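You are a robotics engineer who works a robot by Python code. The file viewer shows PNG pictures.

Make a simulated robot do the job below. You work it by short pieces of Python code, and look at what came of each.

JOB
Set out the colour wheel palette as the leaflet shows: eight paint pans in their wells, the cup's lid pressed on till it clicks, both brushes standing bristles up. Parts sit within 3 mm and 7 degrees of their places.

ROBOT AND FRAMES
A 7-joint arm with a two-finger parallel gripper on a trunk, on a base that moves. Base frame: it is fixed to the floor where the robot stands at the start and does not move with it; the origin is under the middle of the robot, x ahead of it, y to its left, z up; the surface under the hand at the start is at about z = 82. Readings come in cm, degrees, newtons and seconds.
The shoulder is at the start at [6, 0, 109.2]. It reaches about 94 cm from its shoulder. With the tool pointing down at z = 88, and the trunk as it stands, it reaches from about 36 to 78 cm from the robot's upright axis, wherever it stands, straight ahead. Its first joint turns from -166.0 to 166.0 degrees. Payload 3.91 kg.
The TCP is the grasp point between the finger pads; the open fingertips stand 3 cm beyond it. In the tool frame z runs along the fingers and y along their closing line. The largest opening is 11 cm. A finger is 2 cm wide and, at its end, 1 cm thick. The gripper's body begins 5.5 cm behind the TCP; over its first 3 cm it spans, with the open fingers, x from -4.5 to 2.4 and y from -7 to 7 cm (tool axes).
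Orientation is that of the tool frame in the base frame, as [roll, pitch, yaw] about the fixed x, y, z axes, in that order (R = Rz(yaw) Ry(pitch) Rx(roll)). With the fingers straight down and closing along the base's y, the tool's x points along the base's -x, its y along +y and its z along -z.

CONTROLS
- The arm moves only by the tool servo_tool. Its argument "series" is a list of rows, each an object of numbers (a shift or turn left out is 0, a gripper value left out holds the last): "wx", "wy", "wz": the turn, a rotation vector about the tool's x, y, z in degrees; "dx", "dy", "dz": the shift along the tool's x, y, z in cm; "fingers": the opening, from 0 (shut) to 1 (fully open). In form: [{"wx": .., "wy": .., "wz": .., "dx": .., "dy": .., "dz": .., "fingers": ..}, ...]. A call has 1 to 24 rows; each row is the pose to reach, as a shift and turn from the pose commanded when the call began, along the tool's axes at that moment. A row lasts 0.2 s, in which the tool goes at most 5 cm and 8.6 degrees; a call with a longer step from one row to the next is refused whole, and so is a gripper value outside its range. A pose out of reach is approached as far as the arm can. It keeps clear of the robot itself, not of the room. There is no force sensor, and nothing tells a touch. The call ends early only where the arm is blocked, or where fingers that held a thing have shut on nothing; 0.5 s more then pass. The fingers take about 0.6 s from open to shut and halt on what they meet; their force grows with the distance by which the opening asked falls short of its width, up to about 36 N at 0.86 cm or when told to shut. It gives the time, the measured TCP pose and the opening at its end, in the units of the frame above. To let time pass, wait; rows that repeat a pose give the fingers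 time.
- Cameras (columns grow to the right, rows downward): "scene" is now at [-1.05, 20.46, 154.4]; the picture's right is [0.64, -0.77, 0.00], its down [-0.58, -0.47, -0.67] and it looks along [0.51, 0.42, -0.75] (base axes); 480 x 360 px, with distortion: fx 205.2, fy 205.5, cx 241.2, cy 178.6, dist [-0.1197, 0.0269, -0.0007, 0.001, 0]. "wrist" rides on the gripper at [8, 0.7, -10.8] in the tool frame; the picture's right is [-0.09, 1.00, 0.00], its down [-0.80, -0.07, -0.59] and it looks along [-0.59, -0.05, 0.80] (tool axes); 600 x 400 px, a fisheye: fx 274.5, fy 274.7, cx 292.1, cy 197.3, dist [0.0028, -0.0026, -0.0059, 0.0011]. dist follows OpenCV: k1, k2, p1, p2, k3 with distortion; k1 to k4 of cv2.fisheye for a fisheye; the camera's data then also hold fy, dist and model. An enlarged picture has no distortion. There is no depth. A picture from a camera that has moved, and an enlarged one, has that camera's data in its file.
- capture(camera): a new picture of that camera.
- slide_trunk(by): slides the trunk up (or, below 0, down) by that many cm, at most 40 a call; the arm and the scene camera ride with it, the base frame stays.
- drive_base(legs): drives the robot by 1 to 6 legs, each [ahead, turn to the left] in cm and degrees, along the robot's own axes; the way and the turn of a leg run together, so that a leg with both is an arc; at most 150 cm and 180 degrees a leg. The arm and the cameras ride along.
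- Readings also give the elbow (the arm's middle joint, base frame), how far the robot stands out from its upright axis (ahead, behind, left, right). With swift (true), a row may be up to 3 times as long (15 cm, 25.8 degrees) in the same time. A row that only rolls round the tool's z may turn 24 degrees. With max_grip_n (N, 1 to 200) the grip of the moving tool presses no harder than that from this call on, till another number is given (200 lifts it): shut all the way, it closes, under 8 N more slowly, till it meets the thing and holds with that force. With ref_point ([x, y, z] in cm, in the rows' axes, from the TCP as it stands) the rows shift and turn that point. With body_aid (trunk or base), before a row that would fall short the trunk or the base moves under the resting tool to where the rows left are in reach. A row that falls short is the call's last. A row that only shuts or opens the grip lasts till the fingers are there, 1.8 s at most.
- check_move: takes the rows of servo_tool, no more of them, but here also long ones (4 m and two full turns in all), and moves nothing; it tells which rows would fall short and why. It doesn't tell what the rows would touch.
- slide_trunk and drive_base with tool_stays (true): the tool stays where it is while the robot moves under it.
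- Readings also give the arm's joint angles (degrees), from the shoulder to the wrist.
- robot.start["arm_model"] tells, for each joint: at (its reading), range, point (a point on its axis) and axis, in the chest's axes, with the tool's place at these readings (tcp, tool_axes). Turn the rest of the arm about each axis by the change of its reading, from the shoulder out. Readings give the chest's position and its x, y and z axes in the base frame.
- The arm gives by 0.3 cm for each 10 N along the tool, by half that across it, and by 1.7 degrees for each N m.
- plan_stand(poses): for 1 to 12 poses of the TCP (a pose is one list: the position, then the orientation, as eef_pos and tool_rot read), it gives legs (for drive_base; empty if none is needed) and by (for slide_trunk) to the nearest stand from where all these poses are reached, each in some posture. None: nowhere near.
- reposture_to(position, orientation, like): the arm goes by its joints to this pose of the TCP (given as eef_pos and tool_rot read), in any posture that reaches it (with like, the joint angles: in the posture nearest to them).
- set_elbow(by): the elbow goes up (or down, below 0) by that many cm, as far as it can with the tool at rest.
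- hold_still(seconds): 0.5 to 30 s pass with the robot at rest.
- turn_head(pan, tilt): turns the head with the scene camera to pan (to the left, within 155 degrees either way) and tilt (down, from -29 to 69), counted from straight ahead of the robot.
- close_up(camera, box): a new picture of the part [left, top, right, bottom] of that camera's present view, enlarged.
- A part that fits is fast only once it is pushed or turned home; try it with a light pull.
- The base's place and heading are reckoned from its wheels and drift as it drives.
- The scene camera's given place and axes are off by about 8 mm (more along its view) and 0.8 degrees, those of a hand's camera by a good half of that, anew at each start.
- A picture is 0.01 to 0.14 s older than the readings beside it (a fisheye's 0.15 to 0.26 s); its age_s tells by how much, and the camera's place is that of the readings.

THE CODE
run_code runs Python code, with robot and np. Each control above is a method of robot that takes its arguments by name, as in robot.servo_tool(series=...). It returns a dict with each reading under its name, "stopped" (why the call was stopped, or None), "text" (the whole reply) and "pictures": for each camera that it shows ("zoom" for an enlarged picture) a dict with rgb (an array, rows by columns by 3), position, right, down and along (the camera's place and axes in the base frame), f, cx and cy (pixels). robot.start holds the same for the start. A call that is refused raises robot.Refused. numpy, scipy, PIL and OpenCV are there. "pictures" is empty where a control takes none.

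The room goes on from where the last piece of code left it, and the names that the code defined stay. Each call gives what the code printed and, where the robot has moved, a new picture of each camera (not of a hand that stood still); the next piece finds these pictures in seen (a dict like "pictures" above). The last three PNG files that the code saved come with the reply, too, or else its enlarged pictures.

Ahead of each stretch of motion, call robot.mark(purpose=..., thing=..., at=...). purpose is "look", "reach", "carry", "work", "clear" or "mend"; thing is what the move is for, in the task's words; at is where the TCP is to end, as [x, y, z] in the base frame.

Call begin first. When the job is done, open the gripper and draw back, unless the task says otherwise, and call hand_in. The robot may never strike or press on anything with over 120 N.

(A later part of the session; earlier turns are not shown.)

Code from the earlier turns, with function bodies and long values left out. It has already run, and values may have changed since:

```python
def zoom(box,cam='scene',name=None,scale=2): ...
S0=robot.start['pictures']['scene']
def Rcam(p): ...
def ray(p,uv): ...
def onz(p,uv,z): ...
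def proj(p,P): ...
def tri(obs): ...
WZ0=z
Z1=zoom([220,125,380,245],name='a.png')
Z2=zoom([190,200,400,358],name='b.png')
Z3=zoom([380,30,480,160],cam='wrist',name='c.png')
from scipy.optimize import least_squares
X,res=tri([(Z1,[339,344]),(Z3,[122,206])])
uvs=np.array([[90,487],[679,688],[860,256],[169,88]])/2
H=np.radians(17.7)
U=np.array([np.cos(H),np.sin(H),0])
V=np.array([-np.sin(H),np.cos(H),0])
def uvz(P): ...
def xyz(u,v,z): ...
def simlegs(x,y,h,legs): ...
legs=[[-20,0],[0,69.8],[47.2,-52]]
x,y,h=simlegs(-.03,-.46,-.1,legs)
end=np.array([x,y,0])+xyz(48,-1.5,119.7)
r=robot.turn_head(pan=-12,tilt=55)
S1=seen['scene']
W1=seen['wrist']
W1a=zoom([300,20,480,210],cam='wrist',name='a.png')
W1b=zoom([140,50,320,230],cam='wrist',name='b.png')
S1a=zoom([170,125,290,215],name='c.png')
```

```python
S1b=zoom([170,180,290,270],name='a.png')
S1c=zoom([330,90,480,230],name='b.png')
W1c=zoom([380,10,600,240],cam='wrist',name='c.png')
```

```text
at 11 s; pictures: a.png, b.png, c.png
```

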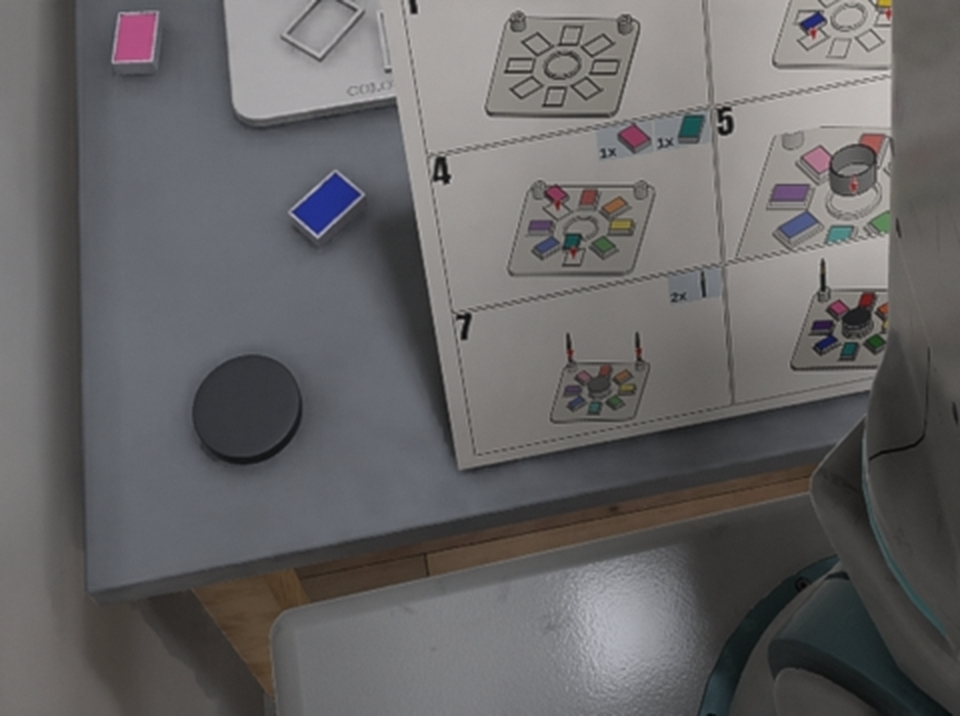

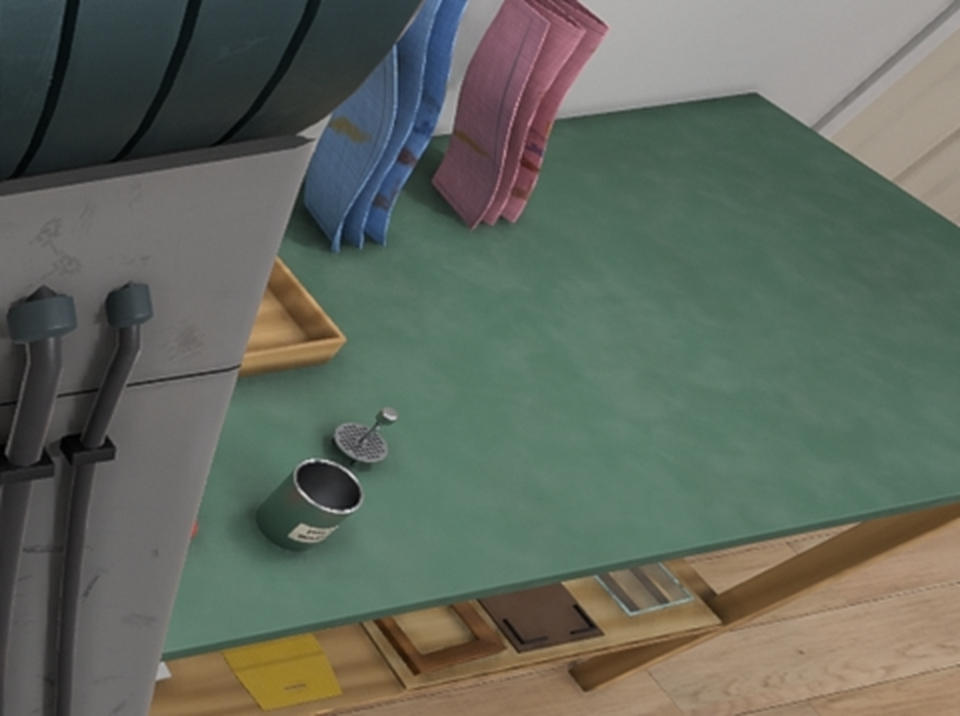

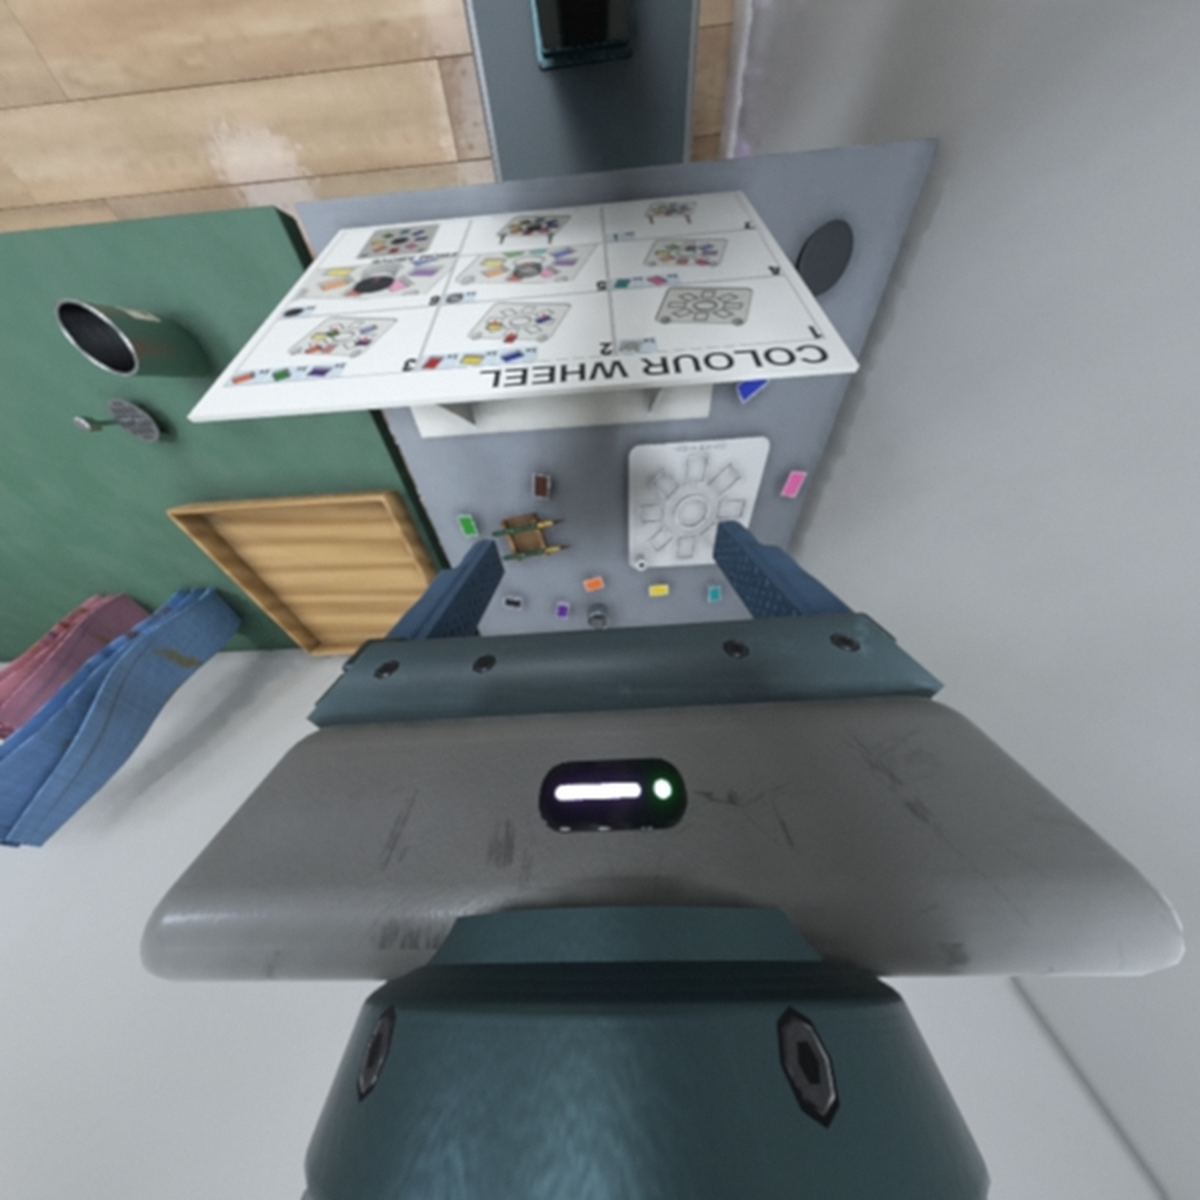

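```python
def h(*a): return np.array(a,float)/2-0.25
pairs={
'teal_nl':[(S1a,h(234,213)),(W1a,h(499,1072))],
'teal_fr':[(S1a,h(259,173)),(W1a,h(447,1143))],
'yel_nl':[(S1a,h(396,208)),(W1a,h(274,1068))],
'pink_nl':[(S1a,h(102,503)),(W1a,h(866,590))],
'pink_fr':[(S1a,h(154,449)),(W1a,h(757,687))],
'blue_far':[(S1a,h(331,611)),(W1a,h(594,293))],
'socketR':[(S1a,h(500,238)),(W1a,h(160,985))],
'redwell_fl':[(S1a,h(348,279)),(W1a,h(380,955))],
'purpwell_nl':[(S1a,h(242,430)),(W1a,h(609,706))],
'orange_nl':[(S1a,h(604,207)),(W1b,h(1037,880))],
'purple_nl':[(S1a,h(686,123)),(W1b,h(868,1025))],
'brushtip':[(S1a,h(700,273)),(W1b,h(891,713))],
'leafTL':[(S1a,h(366,355)),(W1a,h(1092,131))],
'leafBL':[(S1b,h(459,469)),(W1c,h(741,191))],
'tableFL':[(S1b,h(88,594)),(W1c,h(938,138))],
'lid':[(S1b,h(247,405)),(W1c,h(827,255))],
}
for k,o in pairs.items():
    X,res=tri(o);print(k,X,uvz(X),res)
print('leafTR',uvz(onz(W1c,h(188,416),108)))
print('foot',uvz(onz(W1a,h(446,349),82.3)),uvz(onz(W1b,h(92,141),82.3)))
print('robot',uvz([14.38,31.12,0]))
for zz in (88,92,96): print('plate',uvz(onz(S1b,h(272,612),zz)),uvz(onz(S1b,h(810,492),zz)), uvz(onz(S1,[287,280],zz)))
print('table edge',uvz(onz(S1a,h(61,122),82)),uvz(onz(S1b,h(88,594),82)),uvz(onz(S1a,h(890,10),82)))
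```

```text
teal_nl [78.14 71.12 84.67] [96.06 43.99 84.67] [0.21 0.21]
teal_fr [82.59 70.64 84.08] [100.15  42.18  84.08] [0.06 0.06]
yel_nl [80.54 61.21 83.61] [95.34 33.82 83.61] [0.08 0.08]
pink_nl [56.11 74.21 84.79] [76.01 53.64 84.79] [0.07 0.07]
pink_fr [59.87 72.14 85.  ] [78.97 50.53 85.  ] [0.14 0.14]
blue_far [50.17 60.18 85.21] [66.09 42.08 85.21] [0.06 0.06]
socketR [75.66 53.76 86.86] [88.43 28.21 86.86] [0.07 0.07]
redwell_fl [73.34 63.07 84.86] [89.05 37.79 84.86] [0.01 0.01]
purpwell_nl [61.75 67.41 84.65] [79.32 45.45 84.65] [0.04 0.04]
orange_nl [81.34 47.61 84.03] [91.97 20.63 84.03] [0.19 0.19]
purple_nl [88.91 42.54 84.56] [97.63 13.49 84.56] [0.31 0.31]
brushtip [74.91 41.3  85.7 ] [83.93 16.57 85.7 ] [0.15 0.15]
leafTL [ 48.7   55.46 109.96] [ 63.26  38.03 109.96] [0.1 0.1]
leafBL [34.58 51.54 84.9 ] [48.62 38.59 84.9 ] [0.11 0.11]
tableFL [27.64 68.35 83.82] [47.11 56.71 83.82] [0.16 0.16]
lid [36.68 62.26 85.52] [53.87 48.16 85.52] [0.09 0.09]
leafTR [ 61.39  -4.6  108.  ]
foot [67.4  38.67 82.3 ] [65.58 -3.86 82.3 ]
robot [23.16 25.27  0.  ]
plate [43.12 47.72 88.  ] [42.86 22.93 88.  ] [29.77 21.73 88.  ]
plate [42.03 47.22 92.  ] [41.78 23.8  92.  ] [29.42 22.66 92.  ]
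plate [40.93 46.72 96.  ] [40.7  24.66 96.  ] [29.06 23.59 96.  ]
table edge [110.07  55.05  82.  ] [47.57 57.   82.  ] [108.25  -4.74  82.  ]
at 11 s; pictures: none, as the robot has not moved
```

```python
S1d=zoom([200,10,330,150],name='a.png',scale=3)
print(S1d['rgb'].shape)
from scipy.spatial.transform import Rotation as Rot
def Rrpy(a): return Rot.from_euler('xyz',a,degrees=True).as_matrix()
T1=(np.array(r['eef_pos']),Rrpy(r['tool_rot']))
print(r['eef_pos'],r['tool_rot'],r['joint angles'])
for q in ([0,0,0],[0,5.5,3],[0,7,-5.5],[8,.7,-10.8],[0,0,-13.5],[0,0,-20.5],[0,5,-20.5]): print(q,proj(S1d,T1[0]+T1[1]@q)*3)
np.set_printoptions(precision=4)
print(T1[1].T@(W1['position']-T1[0]), T1[1].T@Rcam(W1))
print(W1a['position'],Rcam(W1a),Rcam(W1),W1a['f'],W1a['cx'],W1a['cy'])
np.set_printoptions(precision=2)
```

```text
(358, 480, 3)
[60.81, 43.18, 119.79] [-180.0, 0.0, -163.2] [-32.3, 10.8, -39.4, 109.3, 7.7, 62.5, -10.2]
[0, 0, 0] [650.78 872.39]
[0, 5.5, 3] [529.48 942.03]
[0, 7, -5.5] [492.03 786.38]
[8, 0.7, -10.8] [709.81 772.07]
[0, 0, -13.5] [674.94 573.21]
[0, 0, -20.5] [692.1  360.76]
[0, 5, -20.5] [540.78 375.35]
[  8.0314   0.5237 -10.9   ] [[-0.088  -0.8008 -0.5925]
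 [ 0.9961 -0.0712 -0.0518]
 [-0.0007 -0.5947  0.8039]]
[ 52.97  41.36 130.69] [[-0.2037  0.7872  0.5822]
 [ 0.979   0.1633  0.1217]
 [ 0.0007  0.5947 -0.8039]] [[-0.2037  0.7872  0.5822]
 [ 0.979   0.1633  0.1217]
 [ 0.0007  0.5947 -0.8039]] 598.9 -9.3 566.9
at 11 s; pictures: a.png
```

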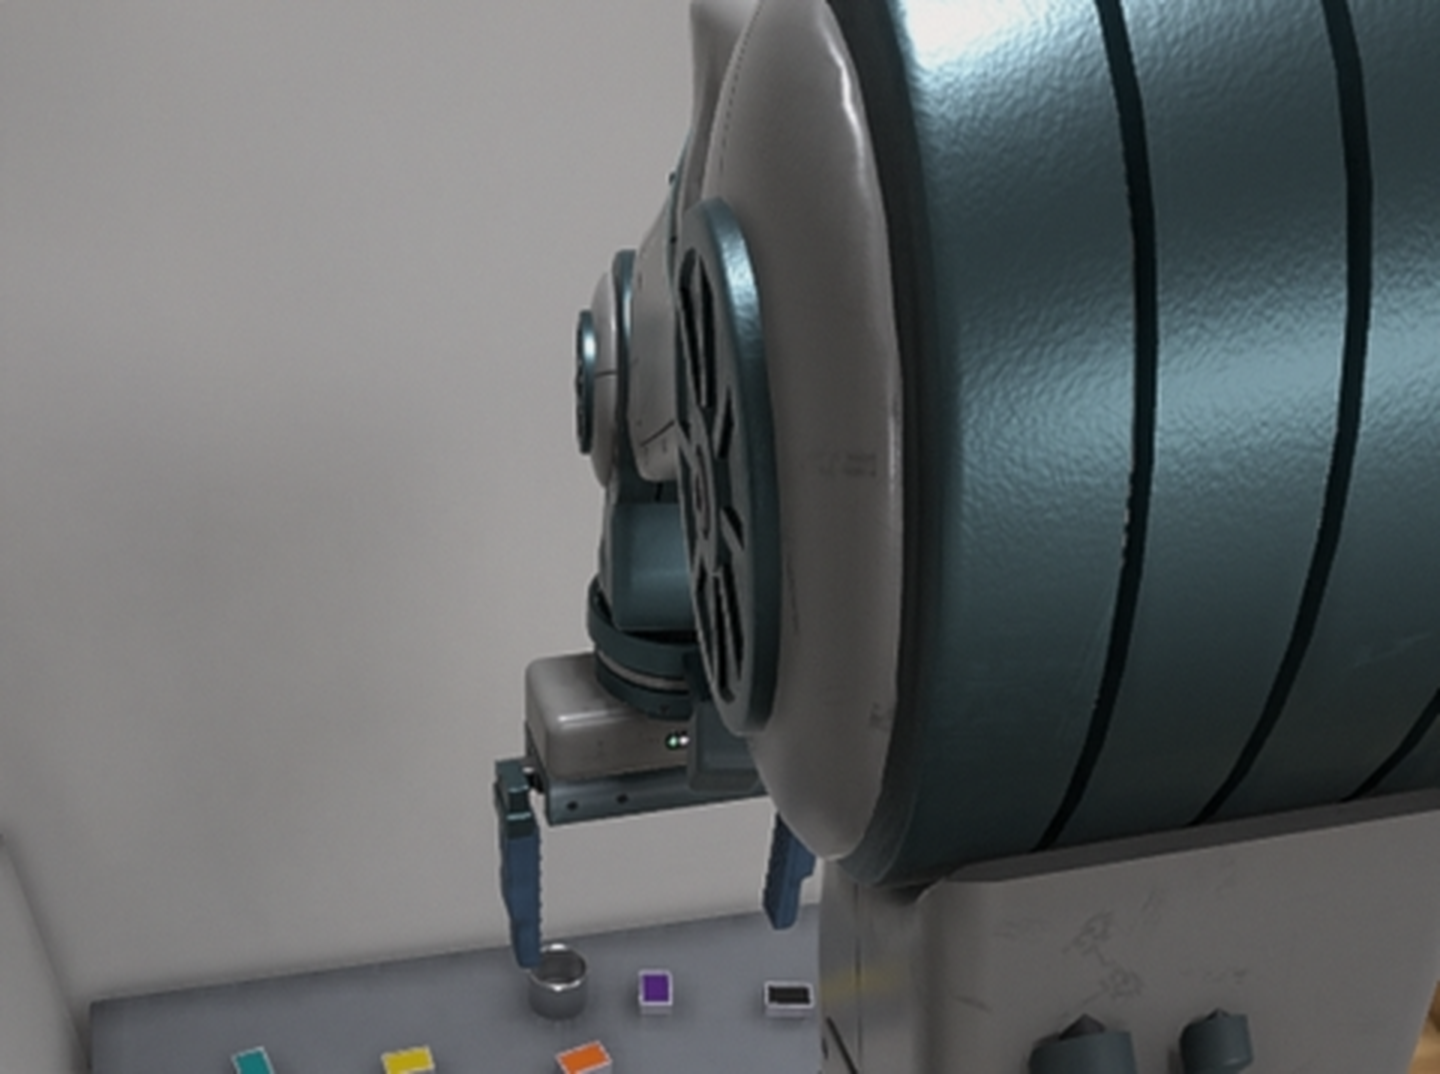

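```python
robot.mark(purpose='reach',thing='paint pans on the grey table',at=(np.array(r['eef_pos'])+4*U).tolist())
r=robot.drive_base(legs=[[4,0]]);print(r['text'])
```

```text
clock: 12.2
eef_pos: [64.91, 44.24, 119.81]
tool_rot: [-180.0, 0.0, -163.2]
grip_width: 11.01
joint angles: [-32.3, 10.8, -39.4, 109.3, 7.7, 62.5, -10.2]
elbow: [31.96, 39.88, 153.11]
trunk travel left (down, up): [-60.9, 0.1]
robot x, y, heading: [17.94, 32.21, 16.6]
stands out: [52.9, 25.4, 25.8, 25.8]
chest position: [18.2, 32.27, 116.37]
chest axes: [[0.9571, 0.2897, -0.0002], [-0.2897, 0.9571, -0.0001], [0.0002, 0.0001, 1.0]]
head pan, tilt: [-12.1, 55.0]
at 12 s; pictures: scene, wrist
```

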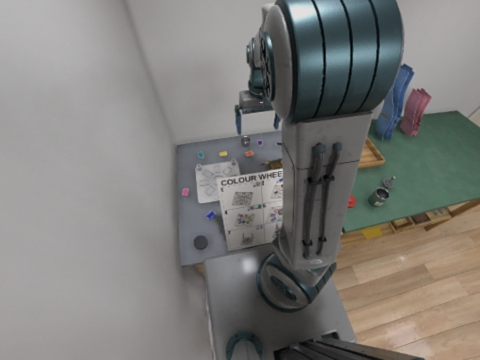

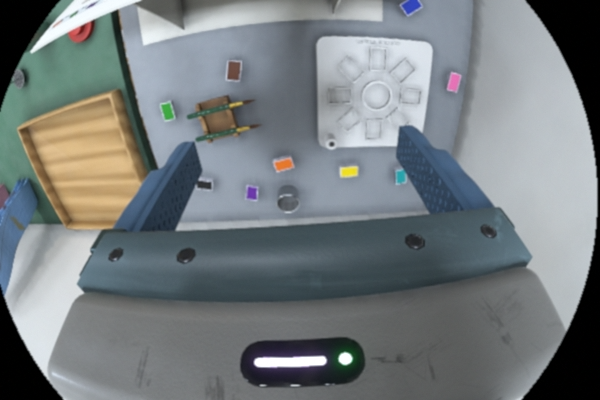

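```python
R2=r;S2=seen['scene'];W2=seen['wrist']
W2a=zoom([305,25,445,165],cam='wrist',name='a.png')
W2b=zoom([140,50,320,230],cam='wrist',name='b.png')
W2c=zoom([380,10,600,240],cam='wrist',name='c.png')
```

```text
at 12 s; pictures: a.png, b.png, c.png
```

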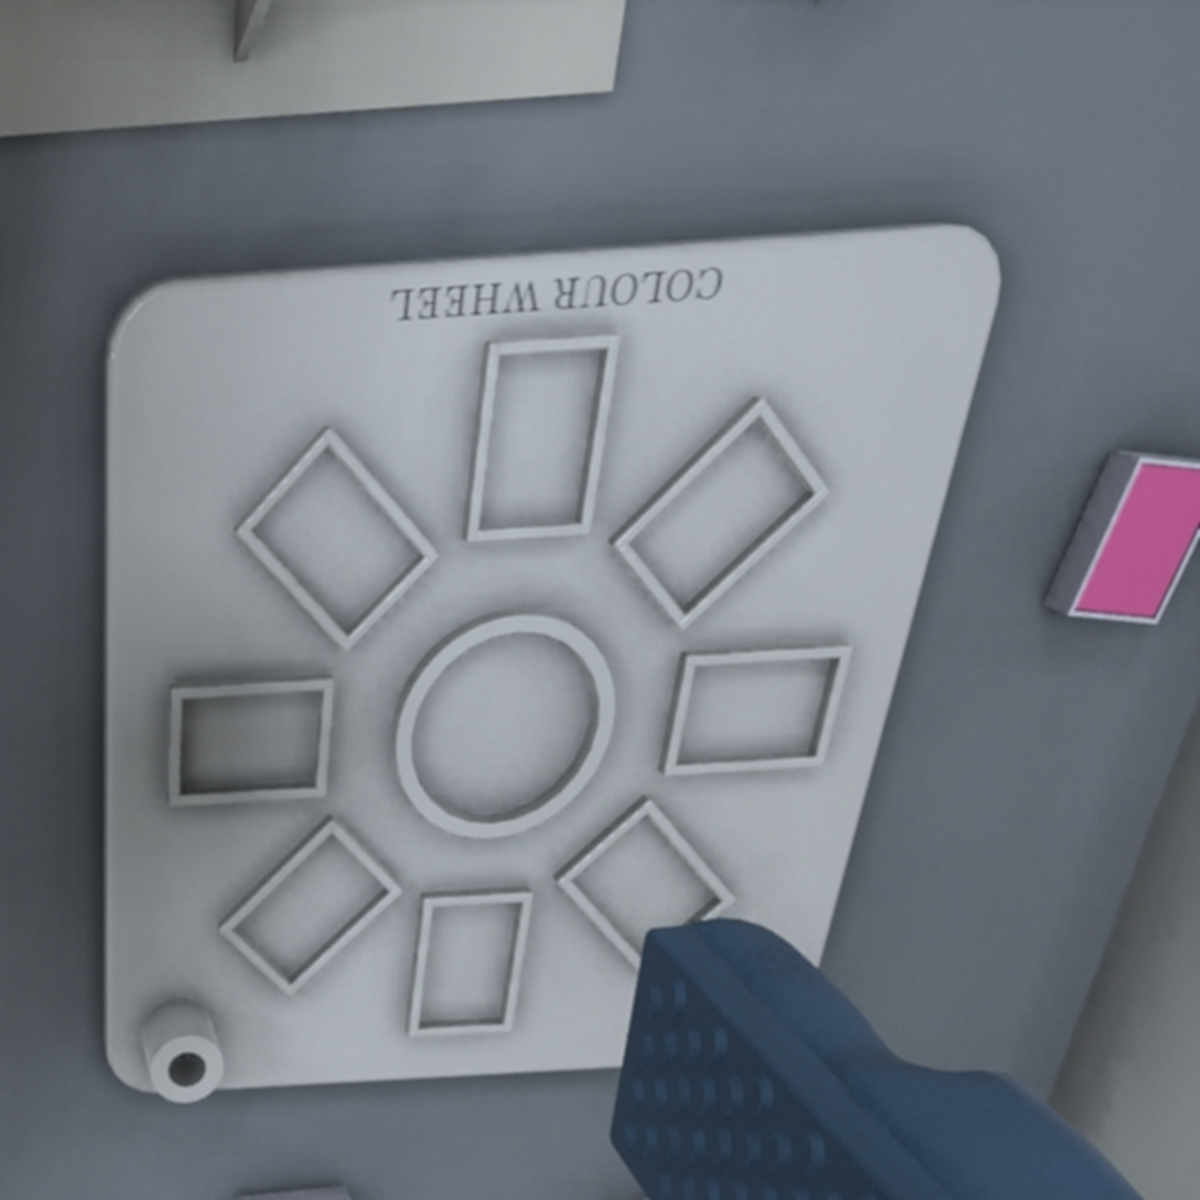

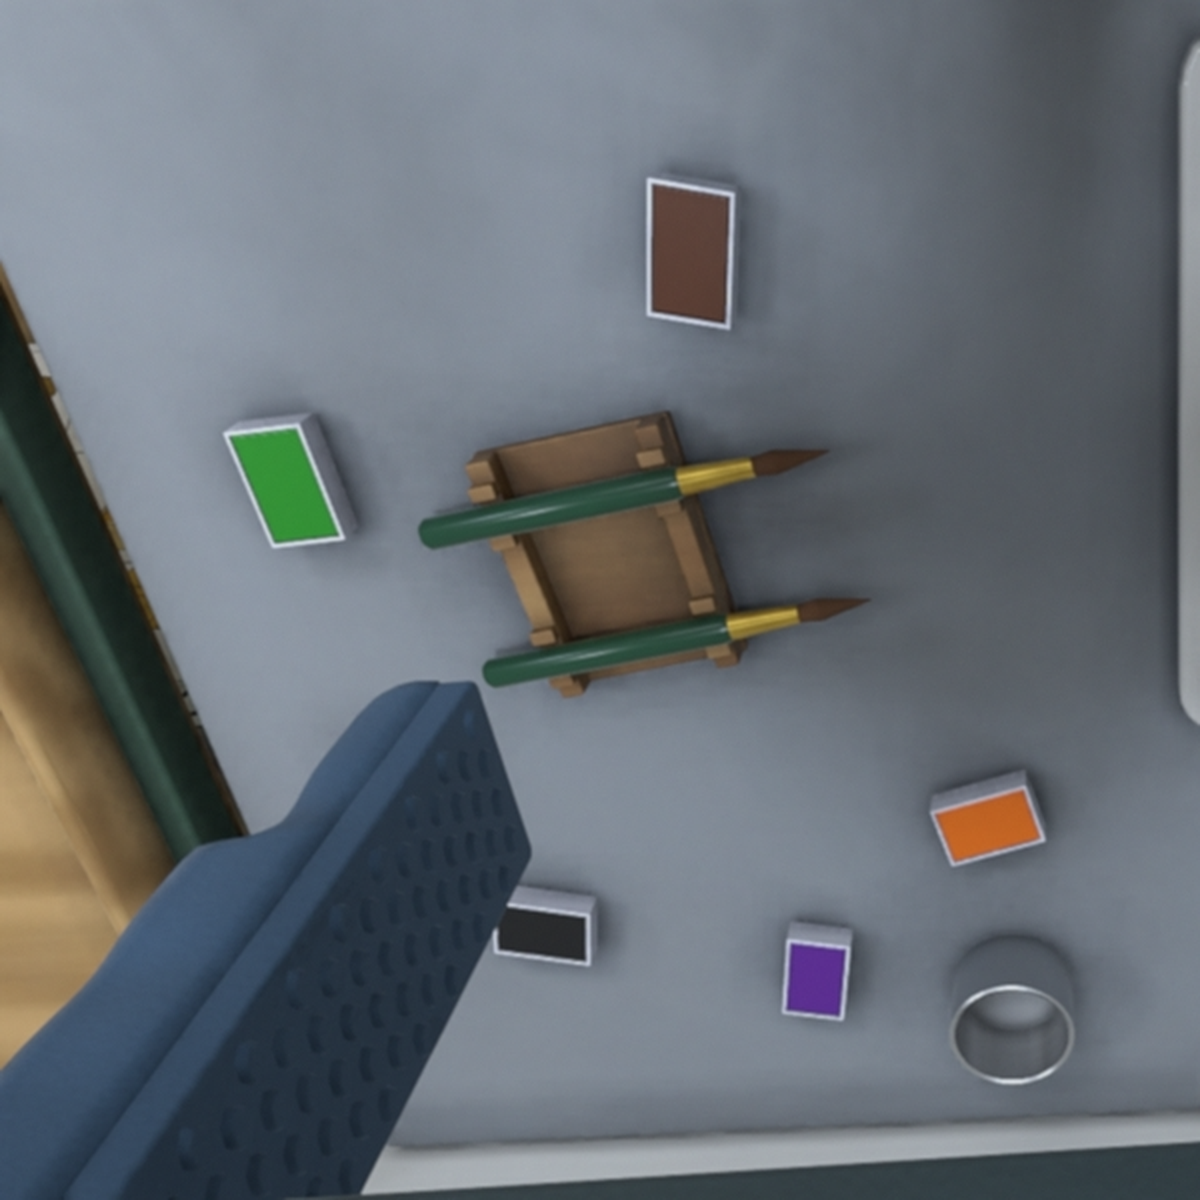

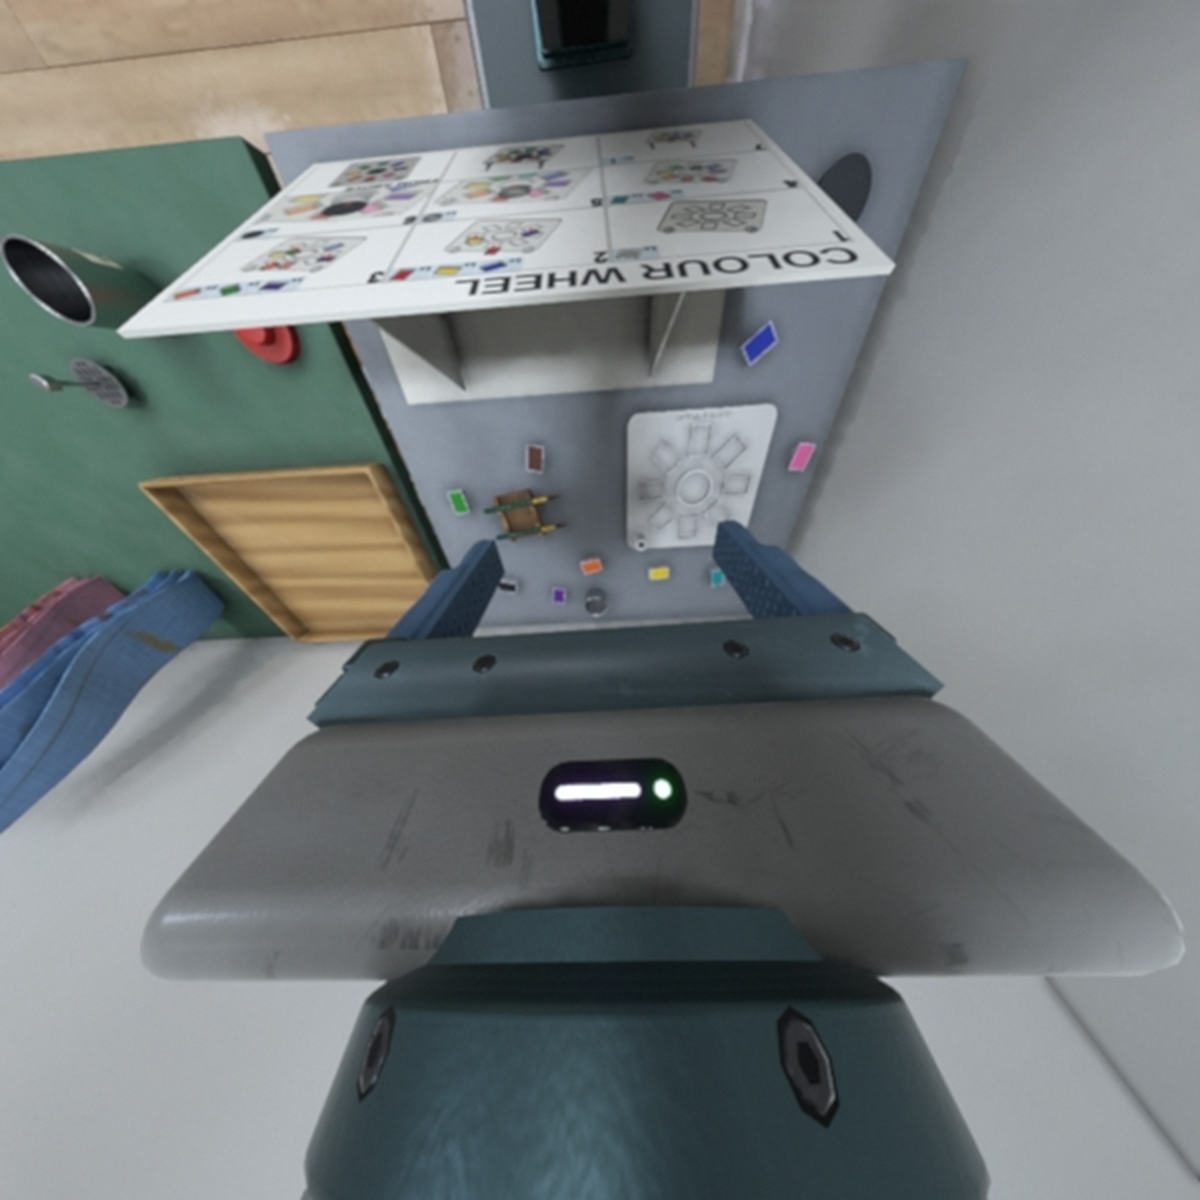

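```python
for n,c in dict(teal=[(487,342),(620,335),(587,533),(469,541)],purple=[(684,654),(850,646),(823,767),(665,775)],red=[(423,897),(532,891),(511,1030),(409,1035)],yellow=[(172,688),(334,679),(326,795),(169,805)]).items():
    P=uvz(onz(W2a,np.array(c)/2-.25,84.6));print(n,P.mean(0),np.linalg.norm(P-np.roll(P,1,0),axis=1))
for n,c in dict(brown=[(647,178),(736,193),(730,329),(647,316)],green=[(224,433),(301,423),(345,541),(272,548)],orange=[(931,814),(1026,785),(1045,840),(951,866)],purple=[(786,939),(851,944),(843,1020),(782,1015)]).items():
    P=uvz(onz(W2b,np.array(c)/2-.25,84.8));print(n,P.mean(0),np.linalg.norm(P-np.roll(P,1,0),axis=1),P[1]-P[0])
F2a=zoom([160,130,220,190],cam='wrist',name='a.png')
F2b=zoom([385,115,445,175],cam='wrist',name='b.png')
S2a=zoom([175,140,255,200],name='c.png')
S2b=zoom([172,180,252,255])
S2c=zoom([215,128,295,188])
W2d=zoom([380,0,480,100],cam='wrist')
W2e=zoom([320,120,420,220],cam='wrist')
T2=(np.array(r['eef_pos']),Rrpy(r['tool_rot']))
for q in ([1,-5.5,3],[-1,-5.5,3]): print(proj(F2a,T2[0]+T2[1]@q)*2)
for q in ([1,5.5,3],[-1,5.5,3]): print(proj(F2b,T2[0]+T2[1]@q)*2)
print(T2[1].T@(W2['position']-T2[0]))
```

```text
teal [74.21 37.15 84.6 ] [4.2  3.07 4.15 2.89]
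purple [81.12 43.44 84.6 ] [3.05 4.21 3.03 4.18]
red [87.38 36.54 84.6 ] [4.16 3.02 4.17 2.98]
yellow [80.54 30.27 84.6 ] [3.01 4.19 2.96 4.22]
brown [74.11 12.98 84.8 ] [3.53 2.41 3.53 2.37] [0.61 2.34 0.  ]
green [79.14 -0.9  84.8 ] [3.52 2.41 3.59 2.37] [-0.04  2.41  0.  ]
orange [93.21 19.07 84.8 ] [2.23 3.55 2.31 3.56] [-0.8   3.46  0.  ]
purple [99.2 11.7 84.8] [3.61 2.43 3.64 2.37] [0.48 2.38 0.  ]
[773.74 675.85]
[ 935.19 1142.99]
[ -7.88 707.87]
[ -68.87 1168.08]
[  8.14   0.81 -10.79]
at 12 s; pictures: a.png, b.png, c.png
```

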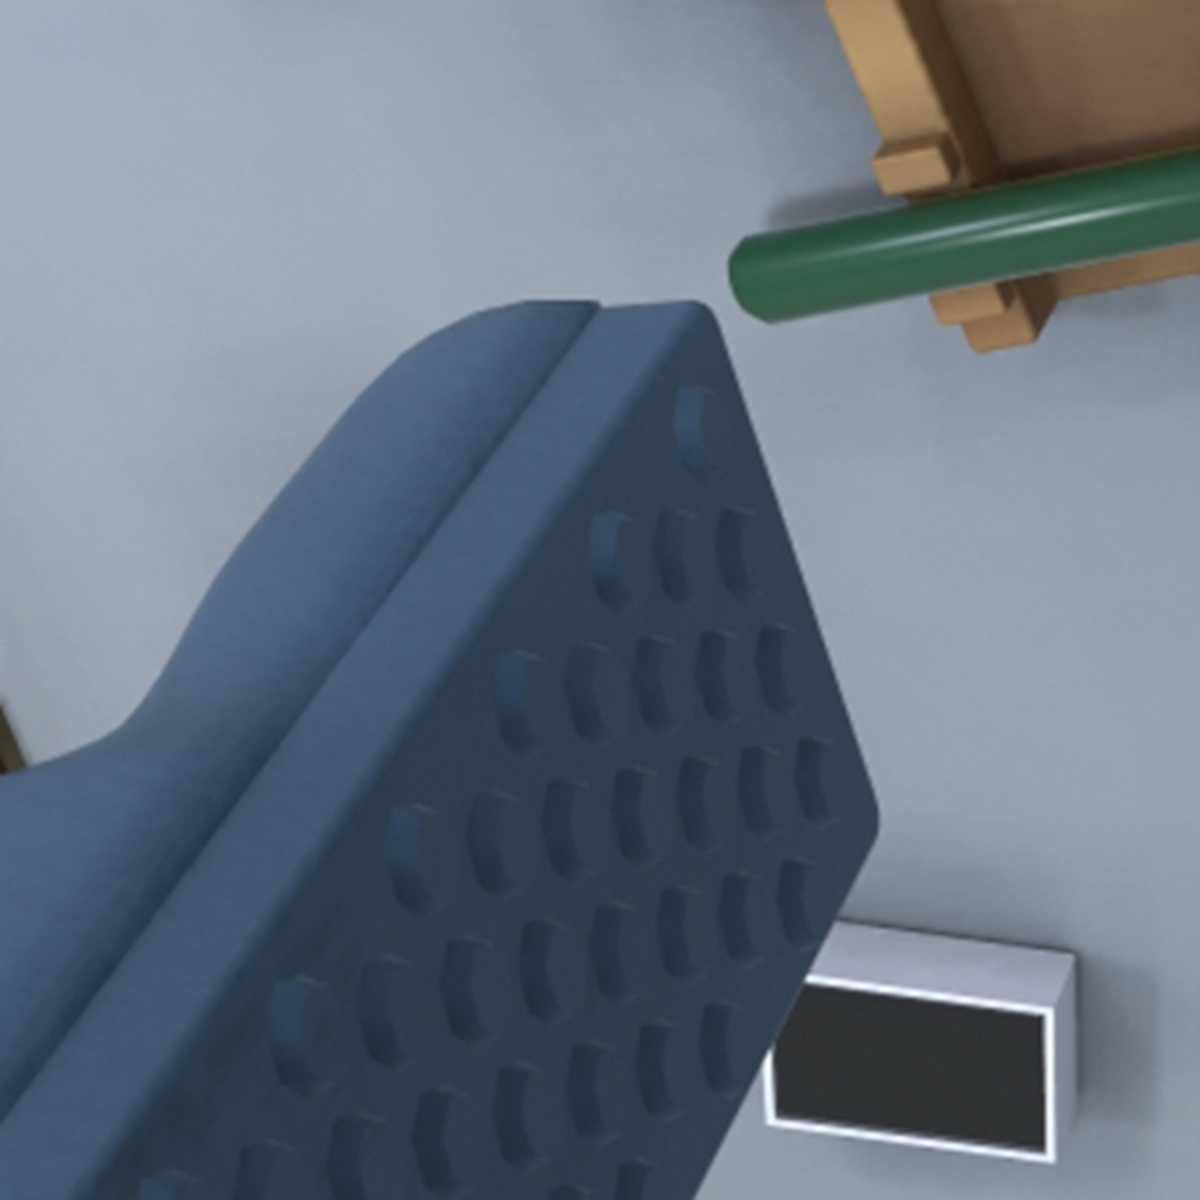

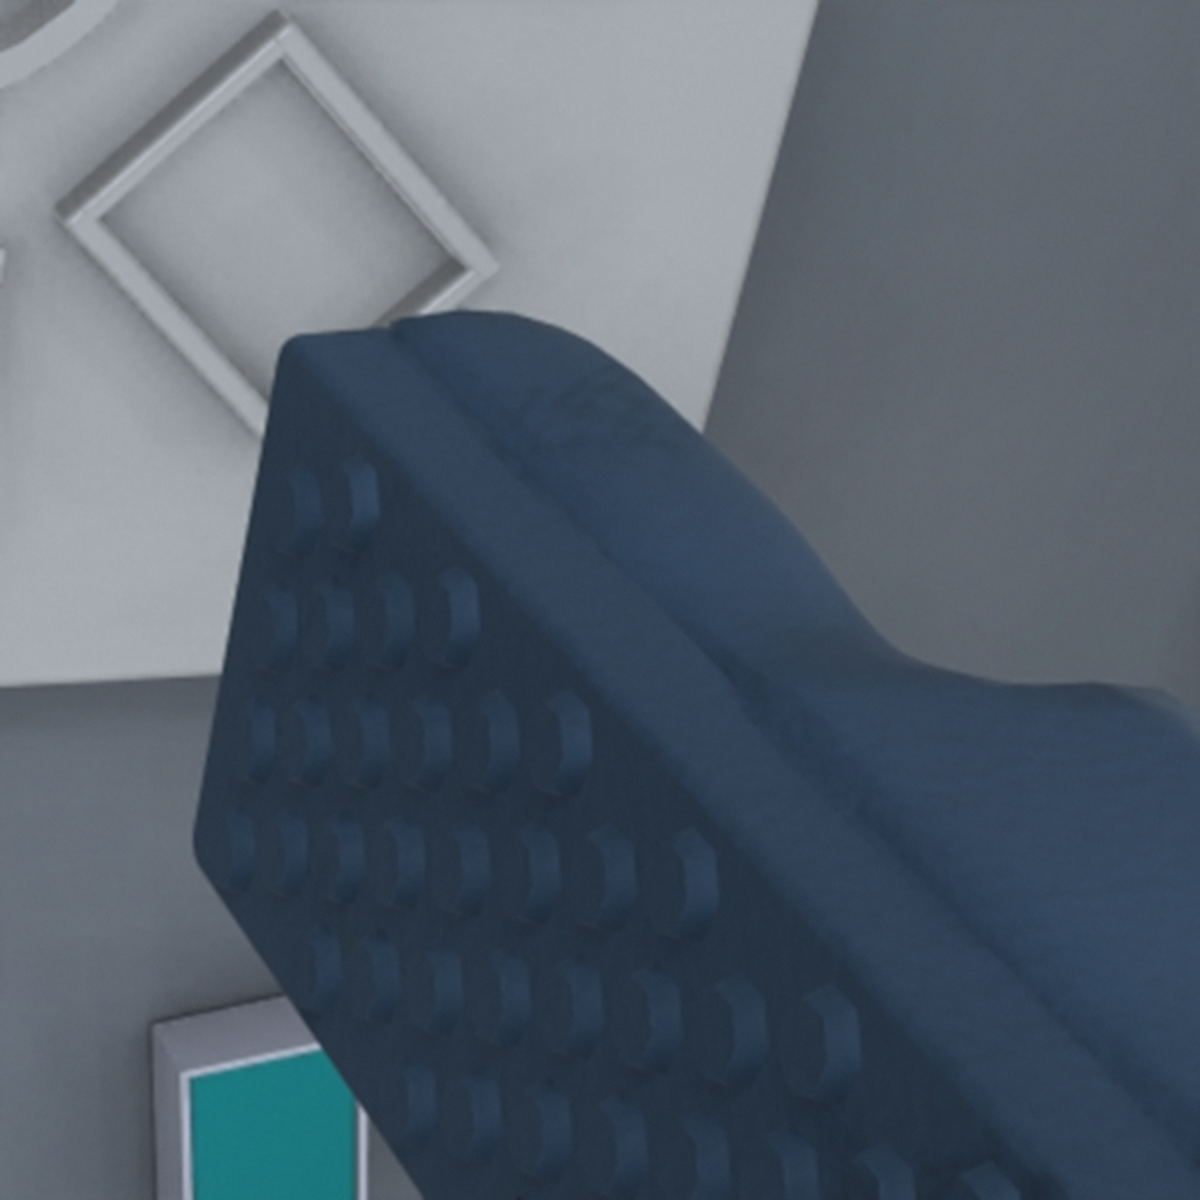

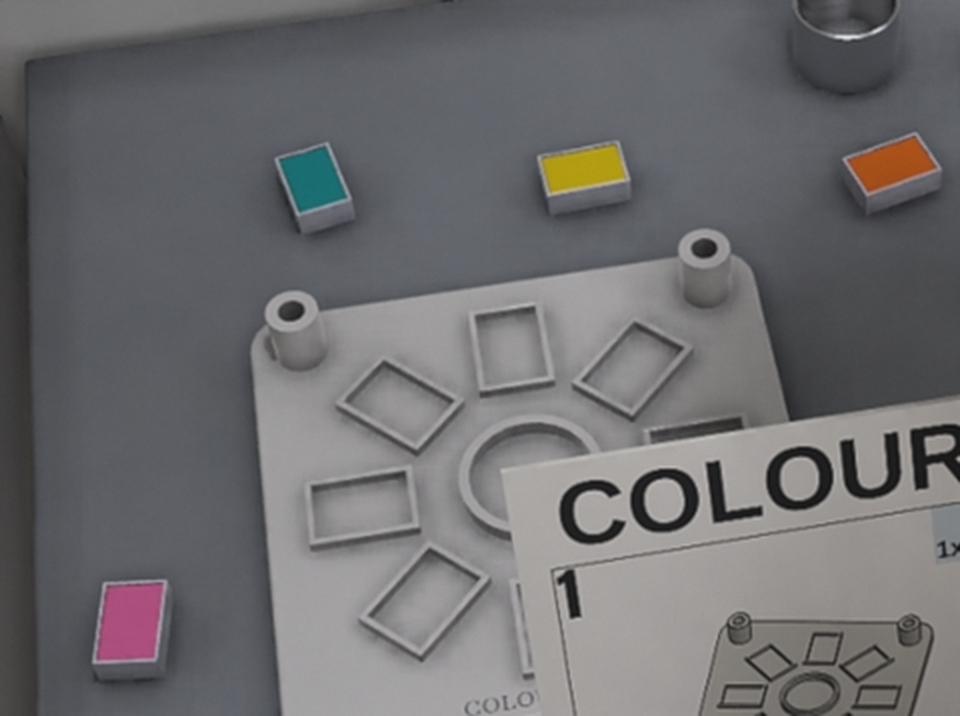

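```python
cpos=np.array([8.05,0.68,-10.85])
def tray(p,uv,R): return ray(p,uv)[0]@R
for l,rr in (((712,298),(284,335)),((882,822),(190,851))):
    a=tray(F2a,h(*l),T2[1]);b=tray(F2b,h(*rr),T2[1])
    s,*_=np.linalg.lstsq(np.c_[-a,b],[0,11.01,0],rcond=None);print(cpos+a*s[0],cpos+b*s[1])
print(F2a['f'],F2a['cx'],F2a['cy'],F2b['f'],F2b['cx'],F2b['cy'])
for P,uv in ((F2a,(712,298)),(F2a,(882,822)),(F2b,(284,335)),(F2b,(190,851))):
    X=P['position']+ray(P,h(*uv))[0]*15;print(proj(W2,X),proj(W2c,X)*2)
S2d=zoom([225,95,305,155],name='a.png')
for q in ([1,5.5,3],[-1,5.5,3],[1,-5.5,3],[-1,-5.5,3],[0,5.5,0],[0,7,-5.5]): print(q,proj(S2d,T2[0]+T2[1]@q)*2)
```

```text
[ 2.6  -5.09  2.24] [2.55 5.92 2.22]
[ 0.69 -5.11  2.24] [0.65 5.9  2.22]
2238.3 1198.2 634.7 2051.5 -723.9 742.7
[194.62 141.05] [494.31 538.89]
[202.79 170.9 ] [504.93 571.64]
[399.36 125.96] [717.67 521.13]
[395.64 157.13] [711.25 556.32]
[1, 5.5, 3] [192.81 455.69]
[-1, 5.5, 3] [177.7  406.56]
[1, -5.5, 3] [583.8 398.3]
[-1, -5.5, 3] [562.33 351.13]
[0, 5.5, 0] [184.7  342.89]
[0, 7, -5.5] [122.95 169.83]
at 12 s; pictures: a.png
```

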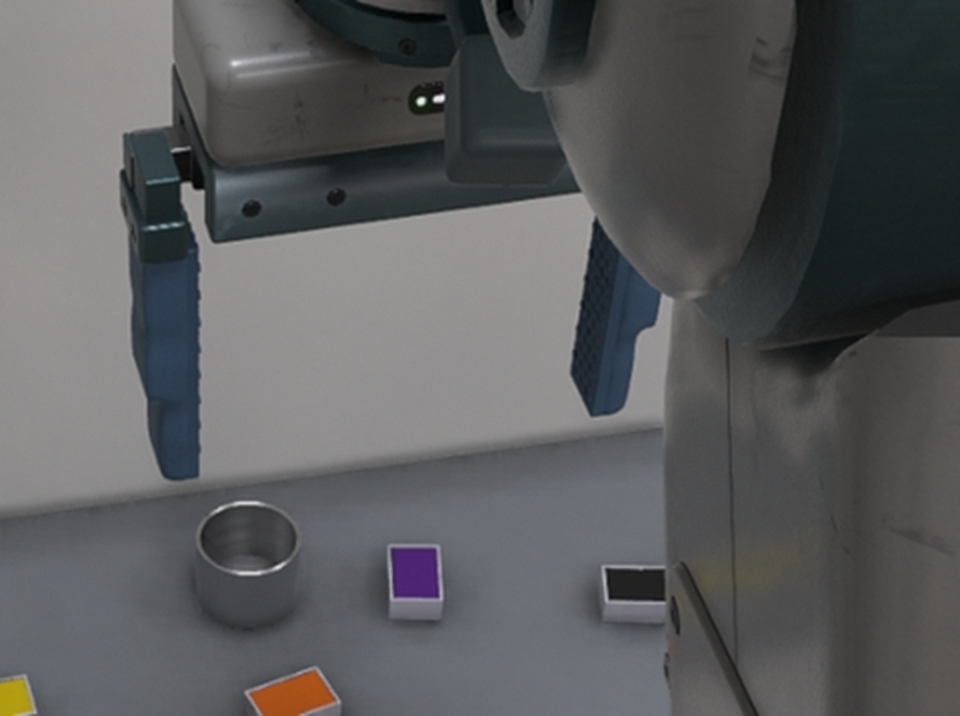

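```python
np.set_printoptions(precision=4)
print(W1['position'],W2['position'],W2a['position'],W2['along'],S1['position'],S2['position'])
np.set_printoptions(precision=2)
AM=robot.start['arm_model'];Q0=np.array(AM['at']);PT=np.array(AM['point']);AX=np.array(AM['axis']);AX/=np.linalg.norm(AX,axis=1)[:,None]
RNG=np.array(AM['range'])
def chest(r): return np.array(r['chest position']),np.array(r['chest axes']).T
CH=chest(r)
def fk(q,ch=None):
    cp,cR=ch or CH
    R=np.eye(3);t=np.zeros(3);pts=[];axs=[]
    for i in range(7):
        pts.append(R@PT[i]+t);axs.append(R@AX[i])
        Ri=Rot.from_rotvec(AX[i]*np.radians(q[i]-Q0[i])).as_matrix()
        t=R@(PT[i]-Ri@PT[i])+t;R=R@Ri
    return cp+cR@(R@np.array(AM['tcp'])+t),cR@R@np.array(AM['tool_axes']).T,cp+np.array(pts)@cR.T,np.array(axs)@cR.T
def ik(p,R,q,n=60):
    q=np.array(q,float)
    for _ in range(n):
        p0,R0,pts,axs=fk(q)
        e=np.r_[p-p0,20*Rot.from_matrix(R@R0.T).as_rotvec()]
        if np.linalg.norm(e)<.01:break
        J=np.r_[np.cross(axs,p0-pts).T,20*axs.T]
        dq=J.T@np.linalg.solve(J@J.T+.5*np.eye(6),e);m=np.abs(dq).max()
        q=np.clip(q+np.degrees(dq*min(1,.15/m)),RNG[:,0],RNG[:,1])
    return q,np.linalg.norm(e)
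print(fk(r['joint angles'])[0],r['eef_pos'],fk(r['joint angles'])[2][3],r['elbow'])
def Rz(a): return Rot.from_euler('z',a,degrees=True).as_matrix()
def Rtool(phi,tilt=0,side=0):
    # phi: direction of tool x (camera side) in table frame; tilt>0: wrist leans to the camera side; side>0: wrist leans to tool +y
    R=Rz(17.7+phi)@np.diag([1.,-1,-1])
    return R@Rot.from_euler('y',-tilt,degrees=True).as_matrix()@Rot.from_euler('x',side,degrees=True).as_matrix()
print(Rot.from_matrix(Rtool(179.1)).as_euler('xyz',degrees=True),uvz(Rtool(130,12)@[0,0,-20]),uvz(Rtool(180,0,12)@[0,0,-20]))
for k,o in {'TL':[(S2a,h(501,468)),(W2c,h(895,266)),(W1a,h(1092,131))],'TR':[(W2c,h(117,330)),(W1c,h(188,416)),(Z1,h(860,256))],'BR':[(W2c,h(314,163)),(Z1,h(679,688))],'BL':[(S1b,h(459,469)),(W2c,h(751,119))],
  'tableFarL':[(S2a,h(26,62)),(Z1,h(157,15))]}.items():
    X,res=tri(o);print(k,uvz(X),res)
print('TR',uvz(onz(W2c,h(117,330),110)))
print('foot',uvz(onz(W2c,h(712,381),84)),uvz(onz(W2c,h(408,404),84)),'gusset',uvz(onz(W2c,h(651,375),84)),uvz(onz(W2c,h(464,390),84)))
print('table left',uvz(onz(W2c,h(968,58),83.5)),uvz(onz(W2c,h(788,555),83.5)),uvz(onz(S2a,h(26,62),83.5)))
print('skirting',uvz(onz(W2c,h(728,80),0)),uvz(onz(W2c,h(736,5),0)),uvz(onz(W2c,h(742,80),7)))
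print('blue',uvz(onz(W2c,h(759,343),84.8)))
print('far edge',uvz(onz(W2b,h(400,1148),83.5)),uvz(onz(W2b,h(1190,1113),83.5)))
```

```text
[ 52.97  41.36 130.69] [ 56.88  42.66 130.6 ] [ 56.88  42.66 130.6 ] [ 0.5843  0.1224 -0.8023] [ 10.41  43.93 160.59] [ 14.33  45.08 160.59]
[ 64.8   44.3  119.82] [64.91, 44.24, 119.81] [ 32.3   39.99 153.15] [31.96, 39.88, 153.11]
[-180.     0.  -163.2] [-2.67  3.19 19.56] [ 0.    4.16 19.56]
TL [ 63.52  38.11 109.94] [0.11 0.24 0.2 ]
TR [ 61.65  -1.44 110.14] [0.37 0.35 0.61]
BR [47.09 -1.44 84.69] [0.24 0.24]
BL [48.83 38.73 84.46] [0.26 0.26]
tableFarL [106.14  55.24  84.58] [1.26 1.26]
TR [ 61.86  -1.99 110.  ]
foot [67.54 38.11 84.  ] [65.77 -2.8  84.  ] gusset [66.09 30.15 84.  ] [65.08  5.39 84.  ]
table left [47.52 57.24 83.5 ] [95.21 55.89 83.5 ] [108.59  54.72  83.5 ]
skirting [ 9.62 60.87  0.  ] [ 0.77 61.18  0.  ] [13.04 62.07  7.  ]
blue [64.42 43.04 84.8 ]
far edge [107.    -8.04  83.5 ] [108.55  25.72  83.5 ]
at 12 s; pictures: none, as the robot has not moved
```

```python
from scipy.ndimage import gaussian_filter1d, map_coordinates, gaussian_filter
from scipy.spatial import cKDTree
from scipy.spatial.transform import Slerp
def XYZ(a): a=np.array(a,float);return a[...,:1]*U+a[...,1:2]*V+a[...,2:]*np.array([0,0,1.])
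def mk_obst(off=np.zeros(3)):
    TL,TR,BL,BR=map(np.array,([63.6,38.3,110.1],[61.9,-2.2,110.1],[48.8,38.9,84.2],[47.1,-1.7,84.2]))
    a,b=np.meshgrid(np.linspace(0,1,60),np.linspace(0,1,45));a=a.reshape(-1,1);b=b.reshape(-1,1)
    board=(BL*(1-a)+BR*a)*(1-b)+(TL*(1-a)+TR*a)*b
    foot=(BL*(1-a)+BR*a)*(1-b)+(np.array([67.6,38.2,84.2])*(1-a)+np.array([65.8,-2.8,84.2])*a)*b
    g=[(np.array([48.5,v,84])*(1-a)+np.array([66.1,v,84])*a)*(1-b)+np.array([59.5,v,103])*b for v in (30.2,5.4)]
    return XYZ(np.vstack([board,foot]+g)+off)
OB=mk_obst()
def boxd(P,lo,hi): return np.linalg.norm(np.maximum(0,np.maximum(np.array(lo)-P,P-np.array(hi))),axis=1).min()
def segd(P,a,b):
    t=np.clip((P-a)@(b-a)/((b-a)@(b-a)),0,1);return np.linalg.norm(P-a-t[:,None]*(b-a),axis=1).min()
def hboxes(w): return dict(fing=([-1,-w/2-1.5,-5.5],[1,w/2+1.5,3]),body=([-4.5,-6.3,-11.5],[2.6,6.3,-5.5]),cam=([2,-2,-15.5],[11,3.2,-8.5]))
def walld(P): Q=uvz(P);return min((62.3-.037*Q[:,0]-Q[:,1]).min(),(109.5-Q[:,0]).min())
def clear(p,R,q,w=4):
    L=(OB-p)@R;d={};wp=[]
    for k,(lo,hi) in hboxes(w).items():
        d[k]=boxd(L,lo,hi);wp+=[[x,y,z] for x in (lo[0],hi[0]) for y in (lo[1],hi[1]) for z in (lo[2],hi[2])]
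    d['wall']=walld(p+np.array(wp)@R.T)
    _,_,pts,axs=fk(q)
    d['wrist']=segd(OB,p-11*R[:,2],pts[5])-4.8
    d['fore']=min(segd(OB,pts[5],pts[4]),segd(OB,pts[4],pts[3]))-5.5
    d['upper']=segd(OB,pts[1],pts[3])-6.5
    d['wallarm']=walld(pts[3:6])-5.5
    return d
CMD=[np.array([64.85,44.28,119.8]),Rtool(179.12),1.0];LAST=r
def path(wps,vmax=4.5,wmax=8,sm=2.0,acc=.45,vend=.12,start=None):
    st=start or CMD
    ps=[st[0]]+[np.array(w[0],float) for w in wps];Rs=[st[1]];fs=[st[2]]
    for w in wps:
        Rs.append(w[1] if len(w)>1 and w[1] is not None else Rs[-1]);fs.append(w[2]/11 if len(w)>2 and w[2] is not None else fs[-1])
    ps=np.array(ps);RR=Rot.from_matrix(np.array(Rs))
    dl=np.maximum(np.maximum(np.linalg.norm(np.diff(ps,axis=0),axis=1),np.degrees((RR[:-1].inv()*RR[1:]).magnitude())*vmax/wmax),1e-3)
    s=np.r_[0,np.cumsum(dl)];n=max(20,int(s[-1]/.05));ss=np.linspace(0,s[-1],n);ds=ss[1]
    P=np.c_[[np.interp(ss,s,ps[:,i]) for i in range(3)]].T;Qs=Slerp(s,RR)(np.clip(ss,0,s[-1])).as_quat()
    for i in range(1,n):
        if Qs[i]@Qs[i-1]<0:Qs[i]*=-1
    F=np.interp(ss,s,fs)
    if len(wps)>1 and sm>0:
        k=min(int(3*sm/ds),n-1);A=np.c_[P,Qs];A=np.r_[2*A[0]-A[k:0:-1],A,2*A[-1]-A[-2:-k-2:-1]]
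        A=gaussian_filter1d(A,sm/ds/2,axis=0)[k:k+n];P=A[:,:3];Qs=A[:,3:]
    N=1
    while True:
        i=np.arange(N);v=np.minimum(1,np.minimum(acc*(i+.7),vend+acc*.8*(N-1-i)))*vmax
        if v.sum()>=s[-1]:break
        N+=1
    idx=np.clip(np.round(np.cumsum(v)/v.sum()*(n-1)).astype(int),0,n-1)
    out=[[P[j],Rot.from_quat(Qs[j]).as_matrix(),float(F[j])] for j in idx];out[-1]=[ps[-1],Rs[-1],fs[-1]]
    for j in range(len(out)-2,-1,-1):
        if abs(out[j][2]-fs[-1])<.04: out[j][2]=fs[-1]
    return out
def rows(pl,st=None):
    st=st or CMD;o=[]
    for p,R,f in pl:
        d=st[1].T@(p-st[0]);w=np.degrees(Rot.from_matrix(st[1].T@R).as_rotvec())
        o.append(dict(dx=d[0],dy=d[1],dz=d[2],wx=w[0],wy=w[1],wz=w[2],fingers=f))
    return [{k:round(float(v),4) for k,v in x.items()} for x in o]
def test(pl,q=None,show=True):
    q=np.array(LAST['joint angles']) if q is None else q;m={};em=0
    for p,R,f in pl:
        q,e=ik(p,R,q);em=max(em,e)
        for k,v in clear(p,R,q,max(f*11,2.4)).items(): m[k]=min(m.get(k,99),round(float(v),1))
    if show:print(len(pl),'rows; clear',m,'ikerr %.2f'%em,'q',q)
    return q,m
def run(pl,**kw):
    global LAST
    for i in range(0,len(pl),24):
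        part=pl[i:i+24];r=robot.servo_tool(series=rows(part),**kw);LAST=r
        if r['stopped']: print('STOPPED',r['text']);CMD[:]=[np.array(r['eef_pos']),Rrpy(r['tool_rot']),part[-1][2]];raise RuntimeError('stopped')
        CMD[:]=[part[-1][0].copy(),part[-1][1].copy(),part[-1][2]]
    print('t',r['clock'],'at',uvz(r['eef_pos']),'err',uvz(np.array(r['eef_pos'])-CMD[0]),np.degrees(Rot.from_matrix(CMD[1].T@Rrpy(r['tool_rot'])).as_rotvec()),'w',r['grip_width'],'q',r['joint angles'],'trunk',r['chest position'][2])
    return r
def mark(purpose,thing,at): robot.mark(purpose=purpose,thing=thing,at=[round(float(x),2) for x in at])
A=(xyz(77,36,108),Rtool(158,3),7);B=(xyz(70,43.5,93),Rtool(130,12),3.6);C=(xyz(64.4,43,89.3),Rtool(130,12));D=(xyz(64.4,43,87.2),)
q=None;st=CMD
for w in (A,B,C,D):
    pl=path([w],start=st);q,_=test(pl,q);st=pl[-1]
print(robot.check_move(series=rows(path([A,B,C,D])))['text'])
```

```text
7 rows; clear {'fing': 10.7, 'body': 9.2, 'cam': 6.2, 'wall': 16.4, 'wrist': 10.9, 'fore': 16.7, 'upper': 22.5, 'wallarm': 17.6} ikerr 0.00 q [-44.48  24.21 -35.11 114.45  17.37  44.11  20.88]
7 rows; clear {'fing': 6.4, 'body': 2.0, 'cam': 3.8, 'wall': 3.7, 'wrist': 3.5, 'fore': 4.2, 'upper': 22.5, 'wallarm': 5.2} ikerr 0.00 q [-62.59  41.92 -34.86 124.91  31.63  20.32  54.68]
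4 rows; clear {'fing': 2.7, 'body': 1.1, 'cam': 6.8, 'wall': 3.8, 'wrist': 2.4, 'fore': 2.5, 'upper': 22.5, 'wallarm': 5.1} ikerr 0.01 q [-61.02  42.76 -26.39 132.9   36.68   9.31  53.84]
3 rows; clear {'fing': 1.3, 'body': 1.4, 'cam': 6.9, 'wall': 4.4, 'wrist': 2.5, 'fore': 2.4, 'upper': 21.8, 'wallarm': 4.9} ikerr 0.00 q [-57.69  45.48 -22.39 132.06  37.78   6.13  53.08]
every row is in reach
at 12 s; pictures: scene, wrist
```

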